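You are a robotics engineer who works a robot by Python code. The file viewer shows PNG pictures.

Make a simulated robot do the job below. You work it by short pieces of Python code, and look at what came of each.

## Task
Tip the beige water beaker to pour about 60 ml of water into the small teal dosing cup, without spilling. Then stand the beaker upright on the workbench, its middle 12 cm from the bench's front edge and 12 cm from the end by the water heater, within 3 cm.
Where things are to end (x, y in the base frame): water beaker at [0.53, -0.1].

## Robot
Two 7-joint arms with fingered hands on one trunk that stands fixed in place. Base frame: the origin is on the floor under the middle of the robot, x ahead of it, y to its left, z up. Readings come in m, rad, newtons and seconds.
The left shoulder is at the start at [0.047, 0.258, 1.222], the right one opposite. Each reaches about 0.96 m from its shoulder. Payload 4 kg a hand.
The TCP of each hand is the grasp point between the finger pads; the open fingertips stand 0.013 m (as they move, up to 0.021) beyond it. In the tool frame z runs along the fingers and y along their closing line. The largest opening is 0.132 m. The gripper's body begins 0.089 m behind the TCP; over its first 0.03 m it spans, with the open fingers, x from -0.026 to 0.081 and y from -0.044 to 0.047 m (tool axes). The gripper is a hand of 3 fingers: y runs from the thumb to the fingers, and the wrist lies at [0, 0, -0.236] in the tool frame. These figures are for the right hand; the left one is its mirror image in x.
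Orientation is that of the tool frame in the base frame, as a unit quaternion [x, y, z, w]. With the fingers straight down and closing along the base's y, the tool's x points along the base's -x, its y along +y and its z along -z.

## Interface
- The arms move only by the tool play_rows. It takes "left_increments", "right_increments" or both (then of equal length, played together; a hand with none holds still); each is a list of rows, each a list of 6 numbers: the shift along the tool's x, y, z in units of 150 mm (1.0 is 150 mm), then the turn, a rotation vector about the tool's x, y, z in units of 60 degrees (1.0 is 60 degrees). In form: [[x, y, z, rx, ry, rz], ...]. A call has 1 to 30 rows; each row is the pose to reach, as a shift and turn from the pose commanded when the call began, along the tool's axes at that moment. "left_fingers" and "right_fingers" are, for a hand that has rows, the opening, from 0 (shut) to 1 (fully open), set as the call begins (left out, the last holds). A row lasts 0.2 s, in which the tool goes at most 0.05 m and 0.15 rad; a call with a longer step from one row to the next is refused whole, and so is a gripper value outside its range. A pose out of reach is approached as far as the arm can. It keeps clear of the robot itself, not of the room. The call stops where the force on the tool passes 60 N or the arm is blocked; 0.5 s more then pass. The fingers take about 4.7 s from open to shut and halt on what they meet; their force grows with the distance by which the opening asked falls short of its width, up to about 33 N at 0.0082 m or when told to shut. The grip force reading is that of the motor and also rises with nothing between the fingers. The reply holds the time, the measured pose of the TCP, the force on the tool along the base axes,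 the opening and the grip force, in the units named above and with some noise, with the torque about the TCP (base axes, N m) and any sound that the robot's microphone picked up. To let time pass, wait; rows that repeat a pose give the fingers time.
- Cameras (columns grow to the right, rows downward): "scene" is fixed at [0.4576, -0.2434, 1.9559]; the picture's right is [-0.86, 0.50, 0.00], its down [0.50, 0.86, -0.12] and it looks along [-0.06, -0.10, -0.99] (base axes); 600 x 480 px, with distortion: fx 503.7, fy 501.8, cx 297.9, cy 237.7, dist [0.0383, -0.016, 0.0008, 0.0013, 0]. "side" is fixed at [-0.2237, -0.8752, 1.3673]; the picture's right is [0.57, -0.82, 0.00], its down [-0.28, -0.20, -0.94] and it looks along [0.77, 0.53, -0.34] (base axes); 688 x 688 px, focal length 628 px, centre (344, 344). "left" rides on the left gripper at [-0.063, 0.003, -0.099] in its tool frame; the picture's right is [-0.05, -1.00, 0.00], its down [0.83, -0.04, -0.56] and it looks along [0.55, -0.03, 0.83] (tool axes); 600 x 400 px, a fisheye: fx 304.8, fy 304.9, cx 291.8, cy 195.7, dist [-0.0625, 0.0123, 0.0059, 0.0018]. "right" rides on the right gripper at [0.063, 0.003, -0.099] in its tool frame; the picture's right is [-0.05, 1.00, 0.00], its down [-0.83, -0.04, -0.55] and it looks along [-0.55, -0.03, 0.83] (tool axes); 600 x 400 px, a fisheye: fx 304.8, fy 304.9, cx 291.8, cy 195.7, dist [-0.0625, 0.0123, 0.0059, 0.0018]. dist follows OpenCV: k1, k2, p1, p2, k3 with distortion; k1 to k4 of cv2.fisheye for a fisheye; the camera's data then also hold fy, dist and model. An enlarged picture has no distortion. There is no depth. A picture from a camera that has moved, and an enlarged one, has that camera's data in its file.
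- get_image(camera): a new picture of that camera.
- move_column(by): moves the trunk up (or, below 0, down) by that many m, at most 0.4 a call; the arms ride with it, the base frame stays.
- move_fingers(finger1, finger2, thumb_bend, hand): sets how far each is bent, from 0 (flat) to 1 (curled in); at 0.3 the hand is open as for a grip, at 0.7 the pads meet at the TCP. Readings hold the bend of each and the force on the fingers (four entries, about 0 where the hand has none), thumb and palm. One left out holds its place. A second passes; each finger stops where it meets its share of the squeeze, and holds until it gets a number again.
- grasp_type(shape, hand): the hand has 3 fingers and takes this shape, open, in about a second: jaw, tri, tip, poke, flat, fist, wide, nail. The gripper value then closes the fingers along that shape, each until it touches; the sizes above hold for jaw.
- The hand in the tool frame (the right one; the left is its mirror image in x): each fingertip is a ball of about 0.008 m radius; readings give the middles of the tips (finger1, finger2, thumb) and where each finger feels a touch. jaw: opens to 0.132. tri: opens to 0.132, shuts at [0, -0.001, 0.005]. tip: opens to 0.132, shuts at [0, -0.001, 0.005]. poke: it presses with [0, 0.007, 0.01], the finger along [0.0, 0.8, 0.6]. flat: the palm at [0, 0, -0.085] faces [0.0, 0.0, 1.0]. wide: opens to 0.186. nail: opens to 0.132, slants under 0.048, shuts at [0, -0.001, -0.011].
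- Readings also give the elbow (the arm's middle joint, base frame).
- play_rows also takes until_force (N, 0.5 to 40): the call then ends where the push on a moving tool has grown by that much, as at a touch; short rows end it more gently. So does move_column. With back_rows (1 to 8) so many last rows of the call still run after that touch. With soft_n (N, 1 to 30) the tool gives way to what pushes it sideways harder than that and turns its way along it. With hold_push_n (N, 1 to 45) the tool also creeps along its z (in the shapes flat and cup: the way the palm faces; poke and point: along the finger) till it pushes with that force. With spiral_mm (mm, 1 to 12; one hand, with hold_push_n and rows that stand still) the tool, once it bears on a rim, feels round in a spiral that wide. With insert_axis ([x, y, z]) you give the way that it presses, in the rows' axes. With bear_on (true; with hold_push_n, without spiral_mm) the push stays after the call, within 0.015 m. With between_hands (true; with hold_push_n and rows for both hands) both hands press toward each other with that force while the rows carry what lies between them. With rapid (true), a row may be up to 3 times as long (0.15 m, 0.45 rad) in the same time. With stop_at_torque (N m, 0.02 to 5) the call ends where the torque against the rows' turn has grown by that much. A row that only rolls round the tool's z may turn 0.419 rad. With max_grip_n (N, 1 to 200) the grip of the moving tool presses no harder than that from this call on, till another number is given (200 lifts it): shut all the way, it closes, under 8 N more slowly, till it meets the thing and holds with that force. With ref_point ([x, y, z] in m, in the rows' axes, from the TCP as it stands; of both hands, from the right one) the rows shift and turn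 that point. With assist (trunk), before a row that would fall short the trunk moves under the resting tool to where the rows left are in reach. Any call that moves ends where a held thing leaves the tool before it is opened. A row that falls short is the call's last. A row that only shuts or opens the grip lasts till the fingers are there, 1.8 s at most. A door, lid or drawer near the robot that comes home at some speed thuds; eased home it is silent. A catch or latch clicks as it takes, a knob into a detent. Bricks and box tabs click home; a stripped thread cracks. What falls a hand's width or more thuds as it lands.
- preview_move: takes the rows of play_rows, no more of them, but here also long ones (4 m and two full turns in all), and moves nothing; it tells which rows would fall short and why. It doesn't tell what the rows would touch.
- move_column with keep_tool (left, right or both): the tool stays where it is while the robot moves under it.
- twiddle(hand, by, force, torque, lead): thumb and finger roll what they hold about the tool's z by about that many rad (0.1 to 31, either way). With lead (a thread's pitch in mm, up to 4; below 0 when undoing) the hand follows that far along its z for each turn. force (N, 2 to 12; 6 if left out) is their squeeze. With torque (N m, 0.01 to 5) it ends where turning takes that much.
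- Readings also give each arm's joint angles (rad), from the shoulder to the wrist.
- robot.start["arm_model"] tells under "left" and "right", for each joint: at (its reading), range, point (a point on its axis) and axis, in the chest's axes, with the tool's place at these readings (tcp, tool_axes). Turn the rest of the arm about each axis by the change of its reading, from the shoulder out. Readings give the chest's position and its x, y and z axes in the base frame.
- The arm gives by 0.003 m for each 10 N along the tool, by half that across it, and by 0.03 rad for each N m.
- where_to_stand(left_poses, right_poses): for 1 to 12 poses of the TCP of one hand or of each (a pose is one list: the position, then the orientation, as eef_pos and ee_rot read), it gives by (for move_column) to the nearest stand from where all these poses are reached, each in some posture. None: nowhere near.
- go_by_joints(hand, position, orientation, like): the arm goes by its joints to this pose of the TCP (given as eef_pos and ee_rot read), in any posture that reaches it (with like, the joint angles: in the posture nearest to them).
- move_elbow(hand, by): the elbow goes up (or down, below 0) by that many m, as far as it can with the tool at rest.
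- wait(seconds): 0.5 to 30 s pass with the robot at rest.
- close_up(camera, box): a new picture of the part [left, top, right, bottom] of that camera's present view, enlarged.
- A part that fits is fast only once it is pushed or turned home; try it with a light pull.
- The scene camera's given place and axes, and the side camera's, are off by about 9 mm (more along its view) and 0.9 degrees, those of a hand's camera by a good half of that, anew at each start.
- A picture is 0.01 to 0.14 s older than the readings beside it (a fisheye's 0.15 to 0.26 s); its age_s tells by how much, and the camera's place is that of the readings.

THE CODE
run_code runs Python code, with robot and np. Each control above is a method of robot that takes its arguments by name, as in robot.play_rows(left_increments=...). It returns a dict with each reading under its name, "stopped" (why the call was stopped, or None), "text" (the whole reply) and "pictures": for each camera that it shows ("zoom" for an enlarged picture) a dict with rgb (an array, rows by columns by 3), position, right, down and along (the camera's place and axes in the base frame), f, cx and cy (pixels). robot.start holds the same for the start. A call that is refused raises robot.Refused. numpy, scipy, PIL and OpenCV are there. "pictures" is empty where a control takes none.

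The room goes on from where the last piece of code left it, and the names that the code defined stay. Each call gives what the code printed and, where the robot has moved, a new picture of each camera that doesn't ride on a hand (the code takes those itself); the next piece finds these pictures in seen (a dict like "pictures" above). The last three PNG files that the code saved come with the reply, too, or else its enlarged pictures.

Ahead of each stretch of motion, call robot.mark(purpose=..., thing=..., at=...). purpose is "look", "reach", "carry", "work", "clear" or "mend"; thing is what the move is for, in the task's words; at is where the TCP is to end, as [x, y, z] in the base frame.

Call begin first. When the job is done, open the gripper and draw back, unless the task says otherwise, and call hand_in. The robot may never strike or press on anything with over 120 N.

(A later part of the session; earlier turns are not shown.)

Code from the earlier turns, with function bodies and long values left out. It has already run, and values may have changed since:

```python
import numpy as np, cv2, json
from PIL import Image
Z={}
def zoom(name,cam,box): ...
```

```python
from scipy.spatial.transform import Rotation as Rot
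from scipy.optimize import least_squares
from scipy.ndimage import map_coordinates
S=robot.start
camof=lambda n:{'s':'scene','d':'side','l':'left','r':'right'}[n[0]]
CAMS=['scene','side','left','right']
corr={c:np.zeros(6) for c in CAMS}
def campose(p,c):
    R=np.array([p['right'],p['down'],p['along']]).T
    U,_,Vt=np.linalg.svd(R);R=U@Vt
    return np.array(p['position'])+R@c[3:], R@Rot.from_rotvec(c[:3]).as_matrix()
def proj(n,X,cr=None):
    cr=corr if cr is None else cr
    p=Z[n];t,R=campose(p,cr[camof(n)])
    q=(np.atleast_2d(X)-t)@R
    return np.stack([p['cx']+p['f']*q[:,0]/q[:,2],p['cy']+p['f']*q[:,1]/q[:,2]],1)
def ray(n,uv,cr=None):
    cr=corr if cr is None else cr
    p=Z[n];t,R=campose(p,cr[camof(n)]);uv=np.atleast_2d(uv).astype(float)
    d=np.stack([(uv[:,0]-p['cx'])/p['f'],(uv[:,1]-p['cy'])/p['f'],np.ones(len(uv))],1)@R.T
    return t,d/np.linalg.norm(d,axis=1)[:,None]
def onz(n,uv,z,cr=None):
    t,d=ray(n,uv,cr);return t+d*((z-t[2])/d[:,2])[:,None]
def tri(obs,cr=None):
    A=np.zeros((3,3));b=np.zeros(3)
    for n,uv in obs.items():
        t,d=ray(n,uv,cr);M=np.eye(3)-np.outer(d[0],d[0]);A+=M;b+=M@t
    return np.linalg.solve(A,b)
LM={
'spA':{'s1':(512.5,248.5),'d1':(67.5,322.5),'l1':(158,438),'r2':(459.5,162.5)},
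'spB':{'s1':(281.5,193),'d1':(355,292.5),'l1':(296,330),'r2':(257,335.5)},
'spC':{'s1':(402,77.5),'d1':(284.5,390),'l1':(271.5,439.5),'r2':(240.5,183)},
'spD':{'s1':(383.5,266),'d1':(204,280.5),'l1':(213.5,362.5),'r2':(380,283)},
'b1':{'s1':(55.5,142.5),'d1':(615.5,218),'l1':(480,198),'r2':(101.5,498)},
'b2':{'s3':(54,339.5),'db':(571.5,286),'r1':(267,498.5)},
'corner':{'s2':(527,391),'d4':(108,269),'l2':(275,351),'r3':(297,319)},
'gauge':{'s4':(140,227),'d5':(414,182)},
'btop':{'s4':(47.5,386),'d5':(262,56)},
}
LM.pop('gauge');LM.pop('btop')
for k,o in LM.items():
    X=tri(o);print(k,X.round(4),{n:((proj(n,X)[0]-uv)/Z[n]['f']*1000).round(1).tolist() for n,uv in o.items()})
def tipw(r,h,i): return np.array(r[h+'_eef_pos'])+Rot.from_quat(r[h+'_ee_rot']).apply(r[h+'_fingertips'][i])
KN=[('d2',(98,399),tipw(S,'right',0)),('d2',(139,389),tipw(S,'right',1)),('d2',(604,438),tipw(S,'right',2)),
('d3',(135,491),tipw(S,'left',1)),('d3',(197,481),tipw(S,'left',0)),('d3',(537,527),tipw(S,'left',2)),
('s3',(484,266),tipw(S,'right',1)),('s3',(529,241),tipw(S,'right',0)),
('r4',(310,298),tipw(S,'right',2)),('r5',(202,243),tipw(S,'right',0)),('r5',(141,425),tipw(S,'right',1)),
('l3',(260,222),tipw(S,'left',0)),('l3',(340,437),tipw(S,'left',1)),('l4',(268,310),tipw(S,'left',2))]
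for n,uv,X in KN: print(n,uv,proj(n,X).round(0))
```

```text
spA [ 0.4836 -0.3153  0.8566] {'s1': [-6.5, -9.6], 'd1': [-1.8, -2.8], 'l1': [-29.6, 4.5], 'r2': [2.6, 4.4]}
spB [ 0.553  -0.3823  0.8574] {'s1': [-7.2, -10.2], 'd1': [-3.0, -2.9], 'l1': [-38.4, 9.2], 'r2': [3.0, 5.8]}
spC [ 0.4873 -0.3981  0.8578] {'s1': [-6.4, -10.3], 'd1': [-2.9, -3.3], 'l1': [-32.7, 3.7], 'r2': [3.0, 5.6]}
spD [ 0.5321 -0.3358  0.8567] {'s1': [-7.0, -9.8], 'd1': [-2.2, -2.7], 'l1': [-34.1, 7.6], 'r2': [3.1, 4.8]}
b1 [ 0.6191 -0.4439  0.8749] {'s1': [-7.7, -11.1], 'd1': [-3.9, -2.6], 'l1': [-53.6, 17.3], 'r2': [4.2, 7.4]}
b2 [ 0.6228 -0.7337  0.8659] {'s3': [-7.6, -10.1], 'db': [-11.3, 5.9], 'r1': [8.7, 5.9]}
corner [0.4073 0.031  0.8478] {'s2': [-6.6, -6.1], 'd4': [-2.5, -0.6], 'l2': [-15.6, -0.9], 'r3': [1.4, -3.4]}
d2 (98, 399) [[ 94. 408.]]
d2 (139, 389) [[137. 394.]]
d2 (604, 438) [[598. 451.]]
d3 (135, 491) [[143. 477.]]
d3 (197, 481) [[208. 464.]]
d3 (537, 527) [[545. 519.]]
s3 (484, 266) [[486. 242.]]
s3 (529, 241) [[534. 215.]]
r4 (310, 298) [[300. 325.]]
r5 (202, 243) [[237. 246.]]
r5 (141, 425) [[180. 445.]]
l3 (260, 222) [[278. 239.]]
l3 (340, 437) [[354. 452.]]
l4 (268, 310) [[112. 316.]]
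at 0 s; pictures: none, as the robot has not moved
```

```python
def ellipse_pts(n,init,score,half=10,N=90):
    # refine rim centre-line points starting from rough points
    img=Z[n]['rgb'].astype(float);sc=cv2.GaussianBlur(score(img),(0,0),1.0)
    (cx,cy),(a,b),ang=cv2.fitEllipse(np.array(init,np.float32));ang=np.radians(ang)
    Rm=np.array([[np.cos(ang),-np.sin(ang)],[np.sin(ang),np.cos(ang)]]);out=[]
    for t in np.linspace(0,2*np.pi,N,endpoint=False):
        p=np.array([cx,cy])+Rm@[a/2*np.cos(t),b/2*np.sin(t)];nn=Rm@[np.cos(t)/a,np.sin(t)/b];nn/=np.linalg.norm(nn)
        s=np.arange(-half,half+.01,.25);q=p+s[:,None]*nn
        f=lambda o:map_coordinates(sc,[q[:,1]+o*nn[1],q[:,0]+o*nn[0]],order=1)
        v=f(0)-np.maximum(f(5),f(-5));i=v.argmax()
        if v[i]>2: out.append(q[i]+0.5)
    return np.array(out)
lum=lambda im:im.mean(2)
teal=lambda im:(im[...,1]+im[...,2])/2-0.7*im[...,0]
RIM={'B':{'sb':ellipse_pts('sb',[(160,200),(290,70),(413,190),(275,315),(200,103),(385,265)],lum),
 'db':ellipse_pts('db',[(146,143),(300,76),(544,203),(400,267),(230,234),(460,114)],lum),
 'r1':ellipse_pts('r1',[(85,285),(190,186),(343,330),(240,423),(130,378),(295,230)],lum)},
 'C':{'sc':ellipse_pts('sc',[(171,240),(300,107),(432,240),(300,372),(208,146),(395,333)],teal),
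 'dc':ellipse_pts('dc',[(199,190),(350,126),(490,180),(340,241),(250,140),(440,222)],teal),
 'l1':ellipse_pts('l1',[(75,335),(145,245),(186,285),(112,375),(100,267),(165,341)],teal,half=5)}}
for k in RIM:
    print(k,{n:len(v) for n,v in RIM[k].items()})
names=list(LM)
X0=np.array([tri(LM[k]) for k in names])
def ang(n,uv,X,cr):
    t,d=ray(n,uv,cr);v=X-t;v/=np.linalg.norm(v);return np.cross(d[0],v)
def circ_res(n,pts,c,cr):
    th=np.linspace(0,2*np.pi,721);P=np.stack([c[0]+c[3]*np.cos(th),c[1]+c[3]*np.sin(th),c[2]+0*th],1)
    q=proj(n,P,cr);D=((pts[:,None]-q[None,:-1])**2).sum(2);i=D.argmin(1)
    tg=q[i+1]-q[i];tg/=np.linalg.norm(tg,axis=1)[:,None];e=pts-q[i]
    return (e[:,0]*tg[:,1]-e[:,1]*tg[:,0])
def unpack(x):
    cr={c:x[6*i:6*i+6] for i,c in enumerate(CAMS)};return cr,x[24:24+3*len(names)].reshape(-1,3),x[-9:-5],x[-5:-1],x[-1]
def res(x):
    cr,X,B,C,zb=unpack(x);r=[]
    for c in CAMS:
        k=1 if c in('scene','side') else .6
        r+=list(cr[c]/(k*np.array([.009,.009,.009,.005,.005,.009])))
    for k,Xi in zip(names,X):
        for n,uv in LM[k].items(): r+=list(ang(n,uv,Xi,cr)/(0.0004 if k!='corner' else .002))
        if k.startswith('sp'): r.append((Xi[2]-zb)/.0003)
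        if k=='corner': r.append((Xi[2]-zb)/.002)
    r.append((X[4,2]-X[5,2])/.0003)
    for n,uv,Xi in KN: r+=list(ang(n,uv,Xi,cr)/({'d':.0015,'s':.003}.get(n[0],.008)))
    for k,c in(('B',B),('C',C)):
        for n,p in RIM[k].items(): r+=list(circ_res(n,p,c,cr)/Z[n]['f']/.0012)
    return np.array(r)
x0=np.r_[np.zeros(24),X0.ravel(),[.47,-.69,.98,.048],[.57,-.23,.93,.03],.857]
sol=least_squares(res,x0,loss='soft_l1',x_scale=.01)
corr,X,B,C,zb=unpack(sol.x)
print(sol.cost);[print(c,corr[c].round(4)) for c in CAMS]
print(dict(zip(names,X.round(4))),'\nB',B,'C',C,'zb',zb)
print('sd',np.sqrt(np.diag(np.linalg.inv(sol.jac.T@sol.jac)))[-9:].round(4))
for n,uv,Xi in KN: print(n,uv,proj(n,Xi).round(0))
for k,Xi in zip(names,X): print(k,{n:(proj(n,Xi)[0]-uv).round(1).tolist() for n,uv in LM[k].items()})
for k,c in(('B',B),('C',C)):
    for n,p in RIM[k].items(): print(k,n,circ_res(n,p,c,corr).std().round(2),circ_res(n,p,c,corr).mean().round(2))
```

```text
B {'sb': 90, 'db': 90, 'r1': 90}
C {'sc': 90, 'dc': 90, 'l1': 90}
29.034553447172552
scene [ 0.0107 -0.0085  0.0105  0.0059 -0.001  -0.0055]
side [ 0.0061 -0.0014  0.0119 -0.0009  0.0043  0.0097]
left [-0.0045 -0.003  -0.002  -0.0037 -0.0001  0.0088]
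right [-0.0002 -0.0004 -0.0031  0.0014  0.0018 -0.0045]
{'spA': array([ 0.4803, -0.3159,  0.86  ]), 'spB': array([ 0.5491, -0.3828,  0.8599]), 'spC': array([ 0.4837, -0.3985,  0.8601]), 'spD': array([ 0.5284, -0.3365,  0.8598]), 'b1': array([ 0.6151, -0.4446,  0.8761]), 'b2': array([ 0.6148, -0.735 ,  0.876 ]), 'corner': array([0.4055, 0.0243, 0.859 ])} 
B [ 0.46243491 -0.70094642  0.97997009  0.04870085] C [ 0.54982051 -0.24169331  0.92922145  0.02865142] zb 0.859951824398146
sd [0.0011 0.0012 0.0012 0.0002 0.001  0.0008 0.0012 0.0001 0.0015]
d2 (98, 399) [[ 95. 401.]]
d2 (139, 389) [[139. 387.]]
d2 (604, 438) [[608. 437.]]
d3 (135, 491) [[134. 491.]]
d3 (197, 481) [[200. 478.]]
d3 (537, 527) [[540. 528.]]
s3 (484, 266) [[485. 268.]]
s3 (529, 241) [[532. 241.]]
r4 (310, 298) [[320. 296.]]
r5 (202, 243) [[197. 237.]]
r5 (141, 425) [[146. 431.]]
l3 (260, 222) [[259. 216.]]
l3 (340, 437) [[343. 446.]]
l4 (268, 310) [[245. 309.]]
spA {'s1': [-0.0, 0.3], 'd1': [0.6, 0.4], 'l1': [-0.1, 0.1], 'r2': [-0.1, 0.2]}
spB {'s1': [-0.0, 0.6], 'd1': [-0.3, -0.5], 'l1': [0.0, 0.1], 'r2': [-0.2, -0.0]}
spC {'s1': [0.0, 0.3], 'd1': [0.1, 0.3], 'l1': [0.1, -0.2], 'r2': [0.1, -0.4]}
spD {'s1': [-0.0, 0.2], 'd1': [0.5, -0.2], 'l1': [0.1, 0.0], 'r2': [0.2, -0.1]}
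b1 {'s1': [0.1, 0.1], 'd1': [0.2, 0.3], 'l1': [-0.2, 0.1], 'r2': [-0.1, 0.1]}
b2 {'s3': [-0.3, -0.5], 'db': [-0.7, -0.2], 'r1': [0.0, 0.0]}
corner {'s2': [-0.8, -2.0], 'd4': [-2.1, -0.0], 'l2': [0.5, 0.1], 'r3': [2.1, 0.9]}
B sb 0.48 -0.17
B db 0.96 0.15
B r1 0.43 -0.01
C sc 0.42 -0.23
C dc 0.37 0.04
C l1 0.29 0.01
at 0 s; pictures: none, as the robot has not moved
```

```python
def circ(c,z,r,N=100):
    th=np.linspace(0,2*np.pi,N);return np.stack([c[0]+r*np.cos(th),c[1]+r*np.sin(th),z+0*th],1)
def fitzr(c,obs,z0,r0,fixz=False):
    f=lambda x:np.concatenate([circ_res(n,np.array(p,float),[c[0],c[1],z0 if fixz else x[0],x[1]],corr) for n,p in obs.items()])
    s=least_squares(f,[z0,r0],x_scale=.001);return s.x.round(4),s.fun.round(1)
print('beaker base',fitzr(B,{'db':[(150,570),(200,613),(270,642),(350,653),(410,641),(440,622)],'sb':[(340,391),(385,387),(430,350),(447,312)],'r1':[(275,122),(330,146),(360,185)]},.86,.04))
print('water',fitzr(B,{'sb':[(233,275),(245,228),(275,193),(335,172),(385,186),(405,202)],'r1':[(170,215),(180,263),(210,300),(270,323),(320,313)]},.88,.04))
print('inner bottom(refr?)',fitzr(B,{'sb':[(255,285),(270,240),(300,211),(345,199),(400,217)],'r1':[(190,205),(203,250),(235,283),(285,297),(325,288)]},.87,.04))
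print('cup base',fitzr(C,{'dc':[(240,522),(280,546),(350,555),(420,545),(465,518)]},.86,.023,True))
print('cup inner bottom',fitzr(C,{'sc':[(230,228),(258,159),(326,130),(326,323),(258,295),(394,295),(420,245)]},.864,.022))
zoom('r6','right',[183,103,240,153]);zoom('s5','scene',[165,102,210,138])
from PIL import ImageDraw
def over(n,curves,fn,sc=1):
    im=Image.fromarray(Z[n]['rgb']);im=im.resize((im.width*sc,im.height*sc),Image.LANCZOS);d=ImageDraw.Draw(im)
    for P,col in curves:
        for u,v in proj(n,P)*sc: d.ellipse([u-.8,v-.8,u+.8,v+.8],fill=col)
    im.save(fn)
over('db',[(circ(B,.98,.0496),'red'),(circ(B,.98,.0478),'blue'),(circ(B,.86,.04),'red')],'o.png',2)
```

```text
beaker base (array([0.8602, 0.0412]), array([-2.8,  0.1,  1.2, -0.1,  0.1, -0.1, -0.1, -1.9,  0.9,  0.5,  0.6,
        1.9,  1.2]))
water (array([0.899 , 0.0406]), array([-1.7,  0.6,  1.1,  0.2,  1.1,  1.3, -0.2, -0.3, -0.6, -0.1, -1.8]))
inner bottom(refr?) (array([0.8762, 0.0378]), array([-0. ,  0.2, -0.6,  0. ,  1. , -0.9, -0.1,  0. ,  1.3, -0.7]))
cup base (array([0.86  , 0.0255]), array([ 1. , -0.7, -1.2, -2. ,  1.6]))
cup inner bottom (array([0.8598, 0.0229]), array([ 0.4,  2.2,  2.7, -1.3, -0.5, -2.3, -1.2]))
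r6 (600, 600, 3) {'position': array([ 0.3063, -0.5654,  1.3545]), 'right': array([0.0543, 0.9985, 0.0024]), 'down': array([ 0.8308, -0.0465,  0.5546]), 'along': array([ 0.554 , -0.0281, -0.8321]), 'f': 2238.2, 'cx': 932.3, 'cy': 833.3, 'age_s': 0.223}
s5 (479, 600, 3) {'position': array([ 0.4576, -0.2434,  1.9559]), 'right': array([-0.8638,  0.5039,  0.    ]), 'down': array([ 0.5002,  0.8575, -0.12  ]), 'along': array([-0.0605, -0.1037, -0.9928]), 'f': 6699.3, 'cx': 1765.0, 'cy': 1806.4, 'age_s': 0.098}
at 0 s; pictures: r6.png, s5.png, o.png
```

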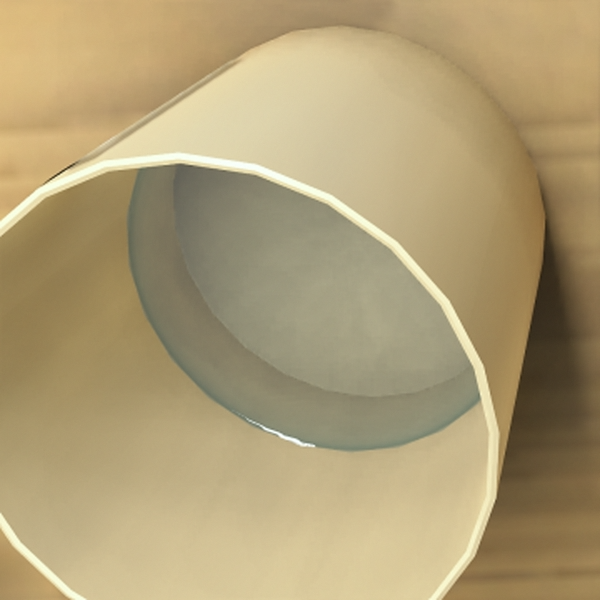

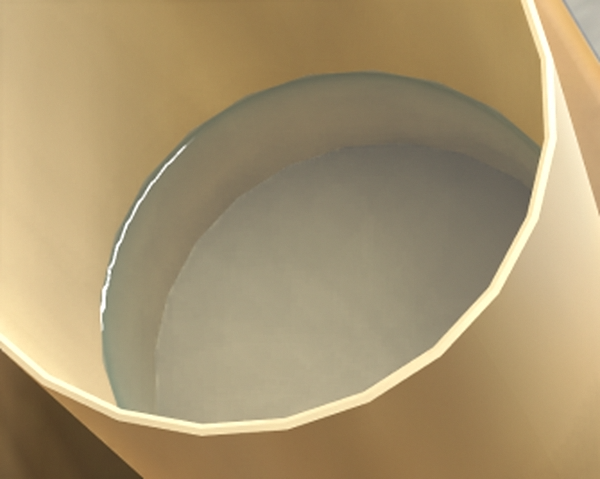

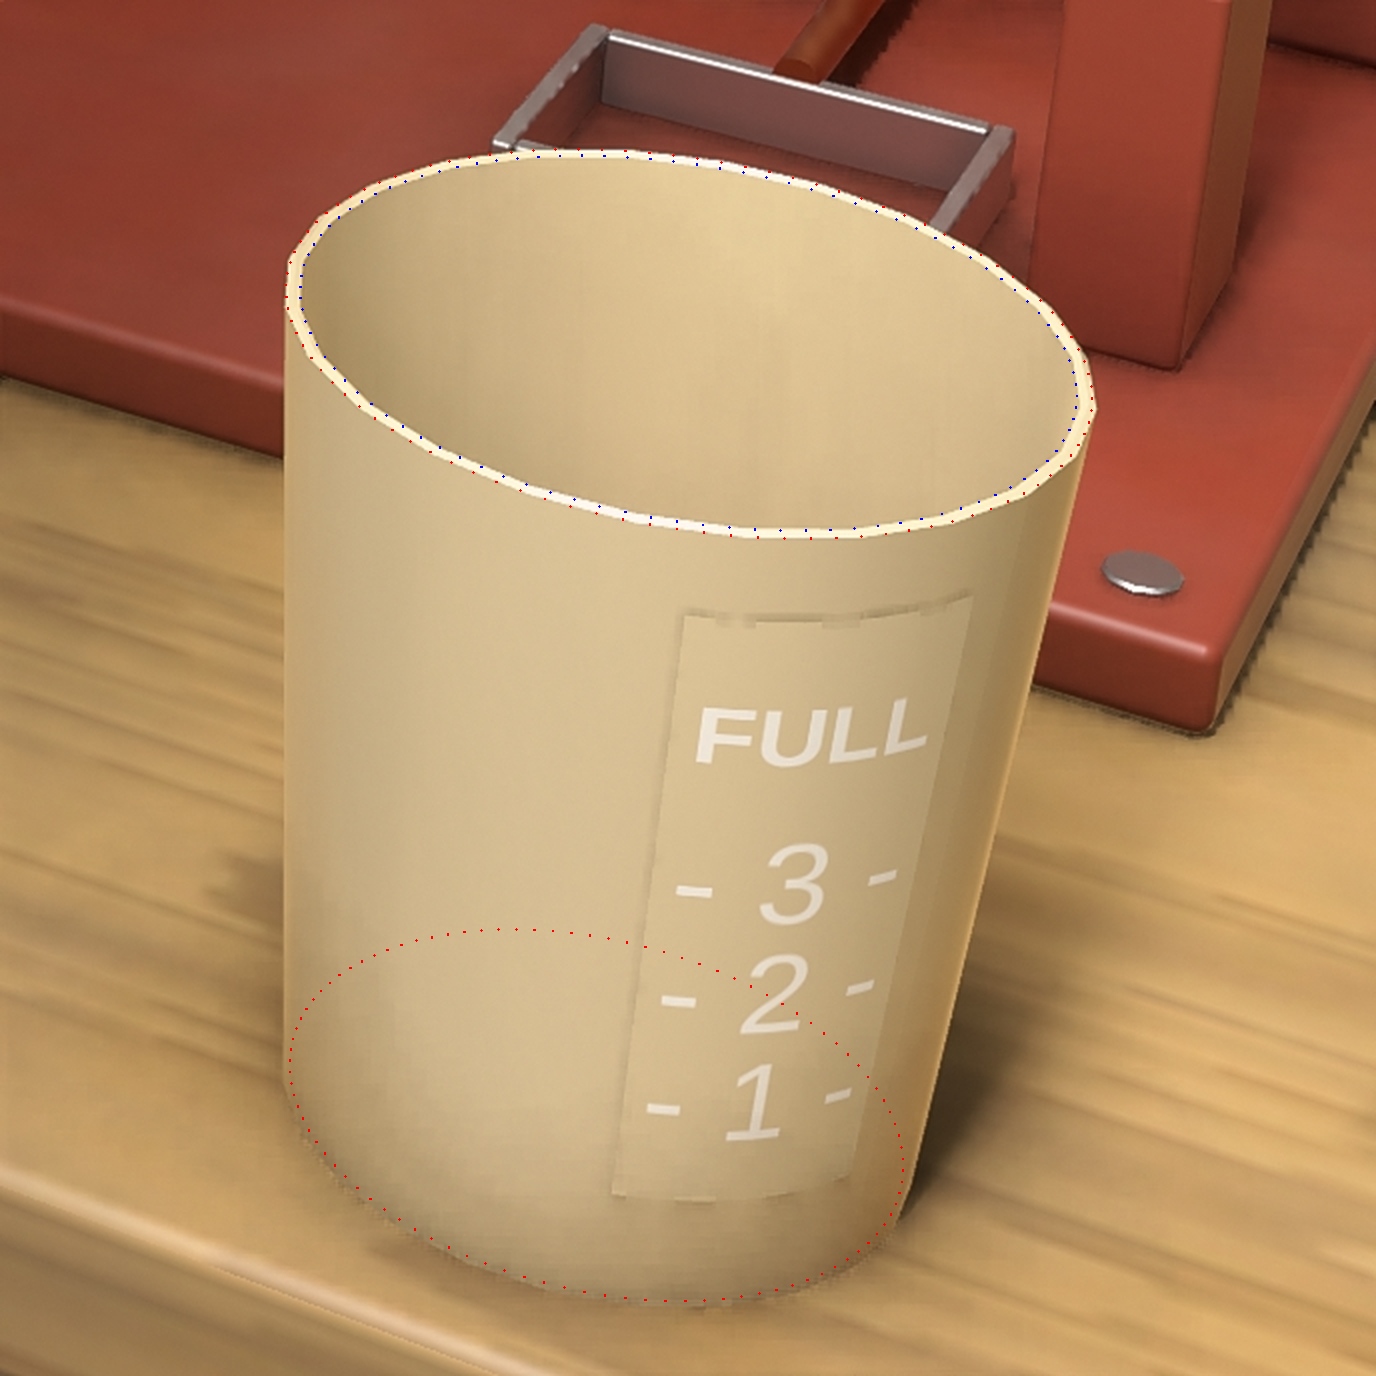

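```python
print('pump handle end',tri({'s4':(367,199),'d5':(108,74)}).round(3))
zoom('s6','scene',[170,305,295,420]);zoom('d6','side',[255,280,415,440])
AM=S['arm_model']['right'];cp=np.array(S['chest position']);cA=np.array(S['chest axes']).T
def fk(q,full=False):
    T=np.eye(4);pts=[]
    for i in range(7):
        a=np.array(AM['axis'][i]);a/=np.linalg.norm(a);p=np.array(AM['point'][i]);pts.append(cp+cA@(T[:3,:3]@p+T[:3,3]))
        R=Rot.from_rotvec(a*(q[i]-AM['at'][i])).as_matrix();M=np.eye(4);M[:3,:3]=R;M[:3,3]=p-R@p;T=T@M
    P=cp+cA@(T[:3,:3]@AM['tcp']+T[:3,3]);R=cA@T[:3,:3]@np.array(AM['tool_axes']).T
    return (P,R,np.array(pts)) if full else (P,R)
q0=np.array(AM['at']);print(fk(q0,True))
lo,hi=np.array(AM['range']).T
def ik(P,R,q):
    def f(x):
        p,r=fk(x);return np.r_[(p-P)*10,Rot.from_matrix(r@R.T).as_rotvec()*3,(x-q)*.05]
    s=least_squares(f,np.clip(q,lo+1e-3,hi-1e-3),bounds=(lo,hi));return s.x,np.linalg.norm(s.fun[:6])
def side(yaw,up=True,pitch=0):
    R=np.array([[0,0,1],[0,-1,0],[1,0,0]]).T if up else np.array([[0,0,-1],[0,1,0],[1,0,0]]).T
    return Rot.from_euler('z',yaw,degrees=True)*Rot.from_euler('y',pitch,degrees=True)*Rot.from_matrix(R)
def rows_of(P0,R0,poses):
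    return [list(R0.inv().apply(P-P0)/.15)+list((R0.inv()*R).as_rotvec()/np.radians(60)) for P,R in poses]
P0=np.array(S['right_eef_pos']);R0=Rot.from_quat(S['right_ee_rot'])
for yaw in (0,-20):
  for up,sg in ((True,1),(True,-1),(False,0)):
    Rg=side(yaw,up);Pg=np.array([B[0],B[1],.92]);Pp=Pg-Rg.apply([0,0,.1])
    poses=[]
    Rd=side(yaw,False);rv=(Rd*R0.inv()).as_rotvec()
    for s in np.linspace(0,1,13)[1:]:
        poses.append((P0+(Pp-P0)*s,Rot.from_rotvec(rv*s)*R0*Rot.from_euler('z',sg*np.pi*s)))
    poses.append((Pg,Rg));q=q0
    for P,R in poses: q,e=ik(P,R.as_matrix(),q)
    print(yaw,up,sg,q.round(2),round(e,3),fk(q,True)[2][3].round(2))
    print('   ',robot.preview_move(right_increments=rows_of(P0,R0,poses))['text'][:500])
```

```text
pump handle end [ 0.589 -0.489  1.112]
s6 (479, 600, 3) {'position': array([ 0.4576, -0.2434,  1.9559]), 'right': array([-0.8638,  0.5039,  0.    ]), 'down': array([ 0.5002,  0.8575, -0.12  ]), 'along': array([-0.0605, -0.1037, -0.9928]), 'f': 2102.7, 'cx': 572.3, 'cy': -281.0, 'age_s': 0.098}
d6 (688, 688, 3) {'position': array([-0.2237, -0.8752,  1.3673]), 'right': array([ 0.5679, -0.8231,  0.    ]), 'down': array([-0.2826, -0.195 , -0.9392]), 'along': array([ 0.7731,  0.5333, -0.3434]), 'f': 2699.6, 'cx': 382.7, 'cy': 275.2, 'age_s': 0.083}
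(array([ 0.36567107, -0.56595429,  1.2591578 ]), array([[-9.99993410e-01,  1.86404000e-03,  2.40636000e-03],
       [ 1.89469000e-03,  1.00000720e+00, -5.05490000e-04],
       [-2.40288000e-03, -6.11640000e-04, -1.00000095e+00]]), array([[ 0.04823701, -0.18499889,  1.22179874],
       [ 0.04824533, -0.25859939,  1.22182076],
       [ 0.02616979, -0.3450184 ,  1.27098161],
       [ 0.00528221, -0.55061963,  1.39279988],
       [ 0.11215451, -0.59424751,  1.4358674 ],
       [ 0.36509491, -0.56584382,  1.49548955],
       [ 0.36526142, -0.56580667,  1.44050633]]))
0 True 1 [ 2.74  2.54 -2.57  1.44 -0.44  0.61  2.71] 0.002 [-0.06 -0.46  0.97]
    every row is in reach
right fingertips at the last pose, as now bent (base frame): [[0.466, -0.774, 0.934], [0.466, -0.774, 0.91], [0.465, -0.625, 0.922]]
0 True -1 [ 2.82  2.57 -2.4   1.46 -1.01  0.67 -3.  ] 0.553 [-0.05 -0.46  0.96]
    right hand would fall short: row 11, 12 (row 11: joint 2, 7 at its end (1 is at the shoulder); short by 0.012 m and 0.122 rad; another posture of the arm reaches the last pose; with assist the robot looks for a place from which the rows are in reach)
right fingertips at the last pose, as now bent (base frame): [[0.466, -0.774, 0.934], [0.466, -0.774, 0.91], [0.465, -0.625, 0.922]]
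0 False 0 [ 2.74  2.54 -2.57  1.44 -0.44  0.61 -0.43] 0.002 [-0.06 -0.46  0.97]
    every row is in reach
right fingertips at the last pose, as now bent (base frame): [[0.466, -0.626, 0.91], [0.466, -0.626, 0.934], [0.465, -0.775, 0.922]]
-20 True 1 [ 2.34  2.27 -2.56  1.93  1.89  0.37  0.73] 0.002 [-0.1  -0.53  1.07]
    right hand would fall short: row 10, 11, 12, 13 (row 10: joint 2, 7 at its end (1 is at the shoulder); short by 0.002 m and 0.052 rad; another posture of the arm reaches the last pose; with assist the robot looks for a place from which the rows are in reach)
right fingertips at the last pose, as now bent (base frame): [[0.44, -0.771, 0.934], [0.44, -0.771, 0.91], [0.49, -0.63, 0.922]]
-20 True -1 [ 2.44  2.33 -2.51  1.61 -2.29 -0.29 -1.39] 0.001 [-0.1  -0.52  1.05]
    every row is in reach
right fingertips at the last pose, as now bent (base frame): [[0.44, -0.771, 0.934], [0.44, -0.771, 0.91], [0.49, -0.63, 0.922]]
-20 False 0 [ 1.91  1.88 -2.57  1.56 -1.51 -0.79  1.46] 0.002 [-0.03 -0.59  1.18]
    every row is in reach
right fingertips at the last pose, as now bent (base frame): [[0.491, -0.632, 0.91], [0.491, -0.632, 0.934], [0.439, -0.771, 0.922]]
at 0 s; pictures: scene, side, s6.png, d6.png
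```

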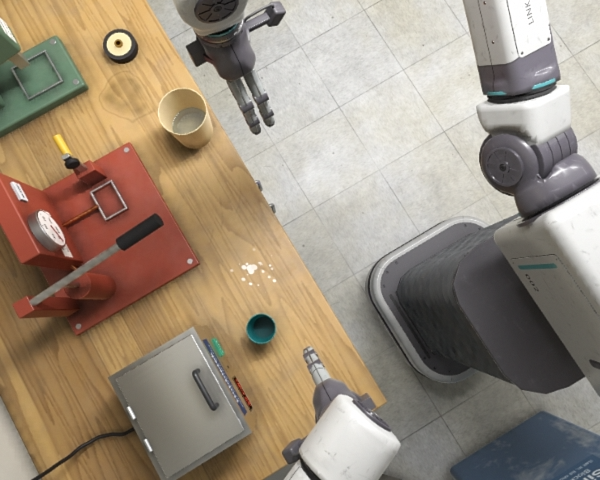

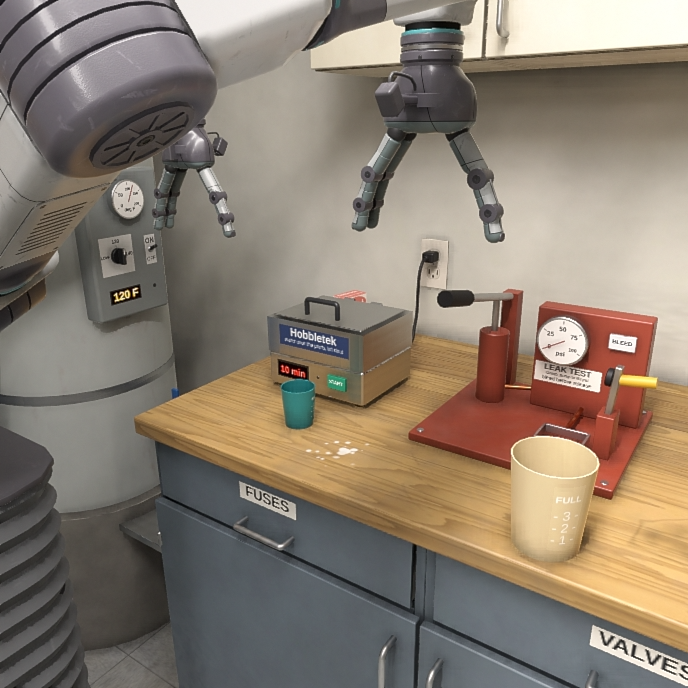

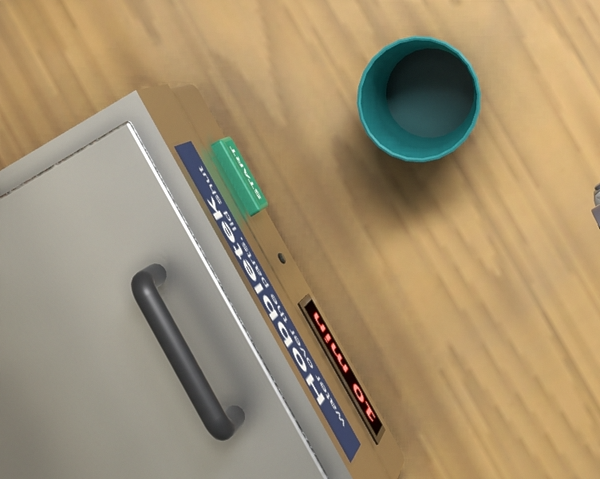

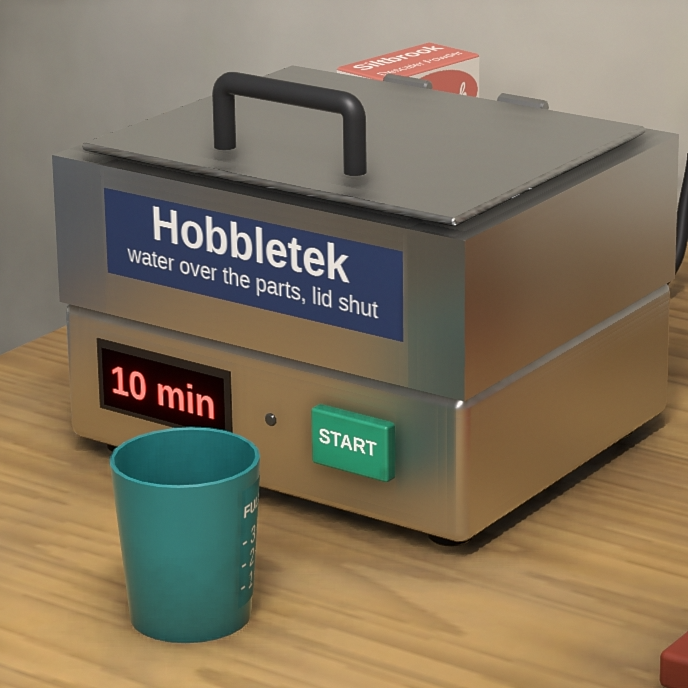

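```python
print('cleaner top corner',tri({'s6':(136,91),'d6':(465,240)}).round(3),'start',tri({'s6':(230,138),'d6':(388,481)}).round(3))
# beaker model
H=.12;rin=lambda h:.039+(.0478-.039)*h/H;hb=.004
def cap(th):
    h=np.linspace(hb,H,600);r=rin(h);x0=rin(H)-(H-h)/np.tan(th);u=np.clip(x0/r,-1,1)
    return np.trapezoid(r*r*(np.arccos(u)-u*np.sqrt(1-u*u)),h)*1e6
def vol(l): h=np.linspace(hb,l,200);return np.trapezoid(np.pi*rin(h)**2,h)*1e6
print([(l,round(vol(l))) for l in (.035,.037,.039,.041)])
print([(a,round(cap(np.radians(a)))) for a in range(54,78,2)])
def pourpose(lip,yaw,tilt,up,hg=.06):
    Rb=Rot.from_euler('z',yaw,degrees=True)*Rot.from_euler('x',-tilt,degrees=True)
    return lip+Rb.apply([0,-.049,hg-H]),Rb*side(0,up)
for up in (True,False):
 for yg,yp,yf in ((0,0,20),(0,15,30),(-10,10,25)):
  for w in ([-0.44,0.61,2.71],[2.7,-.61,-.43],[-1.5,.6,2.9]):
    q=np.r_[-.4,.7,.5,1.5,w]; 
    if not up: q[6]=(q[6]+2*np.pi)%(2*np.pi)-np.pi
    Rg=side(yg,up);Pg=np.array([B[0],B[1],.92]);lip=np.array([C[0],C[1]-.012,.95])
    seq=[(Pg-Rg.apply([0,0,.1]),Rg),(Pg,Rg),(np.array([.5,-.5,.98]),side((yg+yp)/2,up)),pourpose(lip+[0,-.03,.06],yp,0,up),pourpose(lip,yp,40,up),pourpose(lip,yp,70,up),pourpose(lip+[0,0,.1],yp,0,up),(np.array([.527,-.098,.92]),side(yf,up))]
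    print(up,yg,yp,yf,w)
    for i,(P,R) in enumerate(seq):
        q,e=ik(P,R.as_matrix(),q)
        if i in(0,1,3,5,7):print('   ',i,q.round(2),round(e,3),fk(q,True)[2][3].round(2))
```

```text
cleaner top corner [ 0.651 -0.31   1.004] start [ 0.645 -0.274  0.891]
[(0.035, 159), (0.037, 170), (0.039, 181), (0.041, 192)]
[(54, 285), (56, 259), (58, 234), (60, 209), (62, 185), (64, 162), (66, 141), (68, 120), (70, 100), (72, 82), (74, 65), (76, 49)]
True 0 0 20 [-0.44, 0.61, 2.71]
    0 [-0.63  0.48  0.73  1.55 -0.4   0.73  2.69] 0.0 [-0.13 -0.43  0.99]
    1 [-0.41  0.6   0.57  1.44 -0.41  0.61  2.69] 0.0 [-0.06 -0.47  0.97]
    3 [-0.31  0.2   0.    2.05 -0.85 -0.1   2.6 ] 0.001 [-0.06 -0.33  0.91]
    5 [-0.32  0.5  -0.07  2.08 -1.13 -0.29  1.91] 0.003 [-0.05 -0.42  0.94]
    7 [-0.29  0.07 -0.38  2.01 -0.76 -0.04  2.24] 0.001 [-0.06 -0.27  0.9 ]
True 0 0 20 [2.7, -0.61, -0.43]
    0 [-0.82  0.61  0.94  1.69  2.79 -0.65 -0.23] 0.001 [-0.15 -0.48  1.05]
    1 [-0.61  0.79  0.77  1.59  2.77 -0.51 -0.21] 0.0 [-0.08 -0.51  1.04]
    3 [-0.35  0.61  0.14  2.27  2.74  0.34 -0.57] 0.001 [-0.05 -0.46  0.96]
    5 [-0.29  0.99 -0.03  2.36  2.51  0.66 -1.33] 0.001 [ 0.   -0.54  1.04]
    7 [-0.15  0.47 -0.32  2.21  2.74  0.27 -0.84] 0.001 [-0.   -0.4   0.92]
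True 0 0 20 [-1.5, 0.6, 2.9]
    0 [-0.36  0.31  0.94  1.47 -0.9   0.94  2.97] 0.001 [-0.08 -0.39  0.93]
    1 [-0.18  0.41  0.79  1.36 -0.97  0.82  2.98] 0.0 [-0.02 -0.42  0.93]
    3 [-0.31  0.25  0.02  2.03 -1.09 -0.09  2.89] 0.001 [-0.06 -0.34  0.91]
    5 [-0.32  0.56 -0.08  2.08 -1.17 -0.32  1.98] 0.004 [-0.04 -0.44  0.95]
    7 [-0.29  0.07 -0.38  2.   -0.82 -0.04  2.31] 0.001 [-0.06 -0.27  0.9 ]
True 0 15 30 [-0.44, 0.61, 2.71]
    0 [-0.63  0.48  0.73  1.55 -0.4   0.73  2.69] 0.0 [-0.13 -0.43  0.99]
    1 [-0.41  0.6   0.57  1.44 -0.41  0.61  2.69] 0.0 [-0.06 -0.47  0.97]
    3 [-0.29  0.49  0.01  1.97 -0.7   0.09  2.72] 0.001 [-0.04 -0.42  0.93]
    5 [-0.25  0.49  0.08  1.96 -1.2   0.15  2.04] 0.0 [-0.03 -0.42  0.93]
    7 [-0.2   0.34 -0.42  1.99 -0.75  0.02  2.48] 0.001 [-0.02 -0.36  0.9 ]
True 0 15 30 [2.7, -0.61, -0.43]
    0 [-0.82  0.61  0.94  1.69  2.79 -0.65 -0.23] 0.001 [-0.15 -0.48  1.05]
    1 [-0.61  0.79  0.77  1.59  2.77 -0.51 -0.21] 0.0 [-0.08 -0.51  1.04]
    3 [-0.34  0.88  0.15  2.15  2.81  0.1  -0.39] 0.001 [-0.02 -0.52  1.02]
    5 [-0.3   1.14  0.01  2.26  2.4   0.36 -1.05] 0.001 [ 0.02 -0.57  1.08]
    7 [-0.02  0.72 -0.42  2.19  2.75  0.2  -0.61] 0.001 [ 0.04 -0.47  0.96]
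True 0 15 30 [-1.5, 0.6, 2.9]
    0 [-0.36  0.31  0.94  1.47 -0.9   0.94  2.97] 0.001 [-0.08 -0.39  0.93]
    1 [-0.18  0.41  0.79  1.36 -0.97  0.82  2.98] 0.0 [-0.02 -0.42  0.93]
    3 [-0.28  0.43  0.07  1.94 -0.99  0.18  2.98] 0.001 [-0.04 -0.4   0.92]
    5 [-0.24  0.39  0.15  1.95 -1.39  0.26  2.17] 0.0 [-0.03 -0.39  0.92]
    7 [-0.2   0.33 -0.4   1.97 -0.91  0.05  2.64] 0.001 [-0.03 -0.36  0.9 ]
True -10 10 25 [-0.44, 0.61, 2.71]
    0 [-0.61  0.33  0.72  1.72 -0.46  0.5   2.66] 0.001 [-0.14 -0.39  0.97]
    1 [-0.38  0.48  0.59  1.56 -0.47  0.39  2.67] 0.0 [-0.07 -0.43  0.95]
    3 [-0.3   0.41  0.    2.01 -0.71  0.01  2.65] 0.001 [-0.05 -0.39  0.92]
    5 [-0.29  0.52  0.04  2.01 -1.22 -0.01  2.06] 0.001 [-0.04 -0.43  0.94]
    7 [-0.25  0.22 -0.4   2.   -0.8  -0.02  2.42] 0.001 [-0.04 -0.32  0.9 ]
True -10 10 25 [2.7, -0.61, -0.43]
    0 [-0.84  0.51  0.92  1.86  2.82 -0.39 -0.3 ] 0.001 [-0.17 -0.45  1.04]
    1 [-0.63  0.72  0.76  1.71  2.81 -0.27 -0.28] 0.0 [-0.1  -0.5   1.03]
    3 [-0.35  0.8   0.15  2.19  2.81  0.19 -0.47] 0.001 [-0.03 -0.51  1.  ]
    5 [-0.31  1.11  0.    2.3   2.46  0.46 -1.15] 0.001 [ 0.02 -0.56  1.07]
    7 [-0.08  0.62 -0.39  2.21  2.71  0.26 -0.68] 0.001 [ 0.02 -0.45  0.94]
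True -10 10 25 [-1.5, 0.6, 2.9]
    0 [-0.37  0.16  0.92  1.65 -0.98  0.72  2.99] 0.001 [-0.09 -0.34  0.92]
    1 [-0.19  0.31  0.78  1.49 -1.02  0.6   3.  ] 0.0 [-0.02 -0.38  0.91]
    3 [-0.3   0.38  0.05  1.97 -1.01  0.08  2.96] 0.001 [-0.05 -0.39  0.92]
    5 [-0.27  0.43  0.13  1.99 -1.55  0.12  2.34] 0.003 [-0.04 -0.4   0.93]
    7 [-0.24  0.21 -0.36  1.97 -1.04  0.03  2.67] 0.001 [-0.04 -0.32  0.9 ]
False 0 0 20 [-0.44, 0.61, 2.71]
    0 [-0.63  0.48  0.73  1.55 -0.4   0.73 -0.45] 0.0 [-0.13 -0.43  0.99]
    1 [-0.41  0.6   0.57  1.44 -0.41  0.61 -0.45] 0.0 [-0.06 -0.47  0.97]
    3 [-0.31  0.2   0.    2.05 -0.85 -0.1  -0.54] 0.001 [-0.06 -0.33  0.91]
    5 [-0.32  0.5  -0.07  2.08 -1.14 -0.29 -1.24] 0.003 [-0.05 -0.42  0.94]
    7 [-0.29  0.07 -0.38  2.01 -0.76 -0.04 -0.9 ] 0.001 [-0.06 -0.27  0.9 ]
False 0 0 20 [2.7, -0.61, -0.43]
    0 [-0.82  0.61  0.94  1.69  2.79 -0.65  2.91] 0.001 [-0.15 -0.48  1.05]
    1 [-0.62  0.78  0.77  1.59  2.77 -0.51  2.93] 0.0 [-0.08 -0.51  1.04]
    3 [-0.35  0.61  0.14  2.27  2.74  0.34  2.57] 0.001 [-0.05 -0.46  0.96]
    5 [-0.29  0.99 -0.03  2.36  2.51  0.66  1.81] 0.001 [ 0.   -0.54  1.04]
    7 [-0.15  0.47 -0.32  2.21  2.74  0.27  2.3 ] 0.001 [-0.   -0.4   0.92]
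False 0 0 20 [-1.5, 0.6, 2.9]
    0 [-0.36  0.31  0.94  1.47 -0.9   0.93 -0.17] 0.001 [-0.08 -0.39  0.93]
    1 [-0.18  0.41  0.79  1.36 -0.97  0.81 -0.16] 0.0 [-0.02 -0.42  0.93]
    3 [-0.27 -0.01  0.25  2.01 -1.74  0.24  0.26] 0.004 [-0.05 -0.26  0.9 ]
    5 [-0.3   0.21  0.25  2.12 -2.33  0.21 -0.16] 0.001 [-0.06 -0.34  0.91]
    7 [-0.35 -0.36 -0.03  1.95 -1.7   0.46 -0.23] 0.004 [-0.07 -0.14  0.92]
False 0 15 30 [-0.44, 0.61, 2.71]
    0 [-0.63  0.48  0.73  1.55 -0.4   0.73 -0.45] 0.0 [-0.13 -0.43  0.99]
    1 [-0.41  0.6   0.57  1.44 -0.41  0.61 -0.45] 0.0 [-0.06 -0.47  0.97]
    3 [-0.29  0.49  0.01  1.97 -0.7   0.09 -0.43] 0.001 [-0.04 -0.42  0.93]
    5 [-0.25  0.49  0.08  1.96 -1.2   0.15 -1.1 ] 0.0 [-0.03 -0.42  0.93]
    7 [-0.2   0.34 -0.42  1.99 -0.75  0.02 -0.66] 0.001 [-0.02 -0.36  0.9 ]
False 0 15 30 [2.7, -0.61, -0.43]
    0 [-0.82  0.61  0.94  1.69  2.79 -0.65  2.91] 0.001 [-0.15 -0.48  1.05]
    1 [-0.62  0.78  0.77  1.59  2.77 -0.51  2.93] 0.0 [-0.08 -0.51  1.04]
    3 [-0.34  0.88  0.15  2.15  2.81  0.1   2.75] 0.001 [-0.02 -0.52  1.02]
    5 [-0.3   1.14  0.01  2.26  2.4   0.36  2.09] 0.001 [ 0.02 -0.57  1.08]
    7 [-0.02  0.72 -0.42  2.19  2.75  0.2   2.54] 0.001 [ 0.04 -0.47  0.96]
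False 0 15 30 [-1.5, 0.6, 2.9]
    0 [-0.36  0.31  0.94  1.47 -0.9   0.93 -0.17] 0.001 [-0.08 -0.39  0.93]
    1 [-0.18  0.41  0.79  1.36 -0.97  0.81 -0.16] 0.0 [-0.02 -0.42  0.93]
    3 [-0.23  0.22  0.23  1.91 -1.39  0.4   0.1 ] 0.001 [-0.03 -0.34  0.9 ]
    5 [-0.19  0.21  0.26  1.95 -1.57  0.44 -0.92] 0.001 [-0.02 -0.34  0.9 ]
    7 [-0.21  0.31 -0.37  1.96 -1.02  0.08 -0.4 ] 0.001 [-0.03 -0.35  0.9 ]
False -10 10 25 [-0.44, 0.61, 2.71]
    0 [-0.61  0.33  0.72  1.72 -0.46  0.5  -0.48] 0.001 [-0.14 -0.39  0.97]
    1 [-0.38  0.48  0.59  1.56 -0.47  0.39 -0.48] 0.0 [-0.07 -0.43  0.95]
    3 [-0.3   0.41  0.    2.01 -0.71  0.01 -0.49] 0.001 [-0.05 -0.39  0.92]
    5 [-0.29  0.52  0.04  2.01 -1.22 -0.01 -1.08] 0.001 [-0.04 -0.43  0.94]
    7 [-0.25  0.22 -0.4   2.   -0.8  -0.02 -0.72] 0.001 [-0.04 -0.32  0.9 ]
False -10 10 25 [2.7, -0.61, -0.43]
    0 [-0.84  0.51  0.92  1.86  2.82 -0.39  2.84] 0.001 [-0.17 -0.45  1.04]
    1 [-0.63  0.72  0.76  1.71  2.81 -0.27  2.86] 0.0 [-0.1  -0.5   1.03]
    3 [-0.35  0.8   0.15  2.19  2.81  0.19  2.67] 0.001 [-0.03 -0.51  1.  ]
    5 [-0.31  1.11  0.    2.3   2.46  0.46  1.99] 0.001 [ 0.02 -0.56  1.07]
    7 [-0.08  0.62 -0.39  2.21  2.71  0.26  2.46] 0.001 [ 0.02 -0.45  0.94]
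False -10 10 25 [-1.5, 0.6, 2.9]
    0 [-0.37  0.16  0.92  1.65 -0.98  0.72 -0.15] 0.001 [-0.09 -0.34  0.92]
    1 [-0.18  0.31  0.79  1.49 -1.04  0.61 -0.13] 0.0 [-0.02 -0.38  0.91]
    3 [-0.26  0.22  0.19  1.95 -1.42  0.27  0.13] 0.001 [-0.04 -0.34  0.9 ]
    5 [-0.24  0.22  0.23  2.   -1.66  0.31 -0.83] 0.0 [-0.04 -0.34  0.9 ]
    7 [-0.24  0.21 -0.36  1.97 -1.05  0.03 -0.46] 0.002 [-0.04 -0.32  0.9 ]
at 0 s; pictures: none, as the robot has not moved
```

```python
def handpts(P,R):
    L=np.array([[.012,.082,.013],[-.012,.082,.013],[0,-.084,.013],[0,0,0],[.081,0,-.1],[-.03,0,-.1],[0,0,-.236]])
    return P+L@R.T
for yg,back,zz in ((-10,.11,.935),(-15,.11,.935)):
    Rg=side(yg,True);Pg=np.array([B[0],B[1],.92]);Pp=Pg-Rg.apply([0,0,back]);Pp[2]=zz
    for qi in ([-.7,.5,.7,1.7,-.1,.45,2.4],[-.7,.7,.7,1.7,.3,.4,2.1]):
        q1,e=ik(Pp,Rg.as_matrix(),np.array(qi));print(yg,Pp.round(3),q1.round(2),e)
        for s in np.linspace(0,1,11):
            P,R,J=fk(q0+(q1-q0)*s,True);h=handpts(P,R)
            print('  ',round(s,1),P.round(3),'maxx',h[:,0].max().round(3),'minz',h[:,2].min().round(3),'elbow',J[3].round(2))
```

```text
-10 [ 0.354 -0.682  0.935] [-0.76  0.4   0.68  1.83 -0.11  0.42  2.42] 0.00025911900075878326
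   0.0 [ 0.366 -0.566  1.259] maxx 0.395 minz 1.246 elbow [ 0.01 -0.55  1.39]
   0.1 [ 0.424 -0.506  1.206] maxx 0.447 minz 1.175 elbow [ 0.04 -0.58  1.35]
   0.2 [ 0.464 -0.445  1.168] maxx 0.481 minz 1.117 elbow [ 0.07 -0.59  1.3 ]
   0.3 [ 0.49  -0.397  1.145] maxx 0.509 minz 1.077 elbow [ 0.08 -0.6   1.24]
   0.4 [ 0.51  -0.371  1.134] maxx 0.538 minz 1.055 elbow [ 0.08 -0.6   1.18]
   0.5 [ 0.524 -0.372  1.127] maxx 0.563 minz 1.044 elbow [ 0.06 -0.58  1.12]
   0.6 [ 0.532 -0.402  1.113] maxx 0.579 minz 1.037 elbow [ 0.02 -0.56  1.07]
   0.7 [ 0.527 -0.457  1.087] maxx 0.574 minz 1.026 elbow [-0.02 -0.54  1.04]
   0.8 [ 0.5   -0.529  1.045] maxx 0.54 minz 1.004 elbow [-0.07 -0.5   1.01]
   0.9 [ 0.444 -0.608  0.992] maxx 0.467 minz 0.951 elbow [-0.12 -0.46  1.  ]
   1.0 [ 0.354 -0.682  0.935] maxx 0.381 minz 0.905 elbow [-0.17 -0.41  1.01]
-10 [ 0.354 -0.682  0.935] [-0.88  0.49  0.65  1.9   0.27  0.39  2.12] 0.000433529609815727
   0.0 [ 0.366 -0.566  1.259] maxx 0.395 minz 1.246 elbow [ 0.01 -0.55  1.39]
   0.1 [ 0.423 -0.497  1.206] maxx 0.447 minz 1.173 elbow [ 0.04 -0.57  1.35]
   0.2 [ 0.459 -0.43   1.171] maxx 0.479 minz 1.116 elbow [ 0.07 -0.59  1.3 ]
   0.3 [ 0.483 -0.378  1.153] maxx 0.498 minz 1.082 elbow [ 0.08 -0.6   1.25]
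   0.4 [ 0.501 -0.353  1.148] maxx 0.523 minz 1.066 elbow [ 0.07 -0.6   1.19]
   0.5 [ 0.517 -0.358  1.144] maxx 0.55 minz 1.06 elbow [ 0.05 -0.59  1.13]
   0.6 [ 0.527 -0.394  1.131] maxx 0.568 minz 1.055 elbow [ 0.02 -0.57  1.09]
   0.7 [ 0.523 -0.455  1.101] maxx 0.566 minz 1.042 elbow [-0.02 -0.55  1.05]
   0.8 [ 0.498 -0.53   1.054] maxx 0.534 minz 1.001 elbow [-0.07 -0.52  1.03]
   0.9 [ 0.443 -0.61   0.995] maxx 0.463 minz 0.952 elbow [-0.13 -0.48  1.03]
   1.0 [ 0.354 -0.682  0.935] maxx 0.382 minz 0.905 elbow [-0.18 -0.43  1.04]
-15 [ 0.356 -0.672  0.935] [-0.71  0.31  0.67  1.91 -0.15  0.31  2.38] 0.0005090621883497009
   0.0 [ 0.366 -0.566  1.259] maxx 0.395 minz 1.246 elbow [ 0.01 -0.55  1.39]
   0.1 [ 0.427 -0.503  1.204] maxx 0.448 minz 1.173 elbow [ 0.04 -0.58  1.35]
   0.2 [ 0.468 -0.439  1.166] maxx 0.482 minz 1.114 elbow [ 0.07 -0.59  1.29]
   0.3 [ 0.495 -0.388  1.146] maxx 0.511 minz 1.077 elbow [ 0.08 -0.6   1.23]
   0.4 [ 0.515 -0.359  1.138] maxx 0.54 minz 1.058 elbow [ 0.08 -0.59  1.17]
   0.5 [ 0.53  -0.361  1.135] maxx 0.564 minz 1.051 elbow [ 0.06 -0.58  1.11]
   0.6 [ 0.538 -0.392  1.124] maxx 0.579 minz 1.047 elbow [ 0.02 -0.56  1.06]
   0.7 [ 0.533 -0.449  1.099] maxx 0.574 minz 1.037 elbow [-0.02 -0.52  1.02]
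   0.8 [ 0.506 -0.523  1.056] maxx 0.539 minz 1.009 elbow [-0.07 -0.48  0.99]
   0.9 [ 0.448 -0.602  0.998] maxx 0.464 minz 0.955 elbow [-0.12 -0.44  0.98]
   1.0 [ 0.356 -0.673  0.935] maxx 0.39 minz 0.905 elbow [-0.17 -0.38  0.99]
-15 [ 0.356 -0.672  0.935] [-0.8   0.38  0.64  1.98  0.24  0.26  2.06] 0.0007414186328636953
   0.0 [ 0.366 -0.566  1.259] maxx 0.395 minz 1.246 elbow [ 0.01 -0.55  1.39]
   0.1 [ 0.426 -0.494  1.205] maxx 0.448 minz 1.171 elbow [ 0.04 -0.58  1.35]
   0.2 [ 0.463 -0.423  1.171] maxx 0.481 minz 1.116 elbow [ 0.07 -0.59  1.29]
   0.3 [ 0.488 -0.368  1.158] maxx 0.499 minz 1.085 elbow [ 0.08 -0.6   1.23]
   0.4 [ 0.507 -0.342  1.157] maxx 0.524 minz 1.074 elbow [ 0.07 -0.6   1.17]
   0.5 [ 0.523 -0.349  1.158] maxx 0.55 minz 1.074 elbow [ 0.05 -0.58  1.12]
   0.6 [ 0.533 -0.388  1.148] maxx 0.567 minz 1.072 elbow [ 0.02 -0.56  1.07]
   0.7 [ 0.529 -0.451  1.118] maxx 0.565 minz 1.057 elbow [-0.02 -0.53  1.03]
   0.8 [ 0.503 -0.528  1.068] maxx 0.531 minz 1.005 elbow [-0.08 -0.5   1.01]
   0.9 [ 0.446 -0.606  1.004] maxx 0.461 minz 0.958 elbow [-0.13 -0.45  1.  ]
   1.0 [ 0.356 -0.673  0.935] maxx 0.39 minz 0.905 elbow [-0.18 -0.4   1.01]
at 0 s; pictures: none, as the robot has not moved
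```

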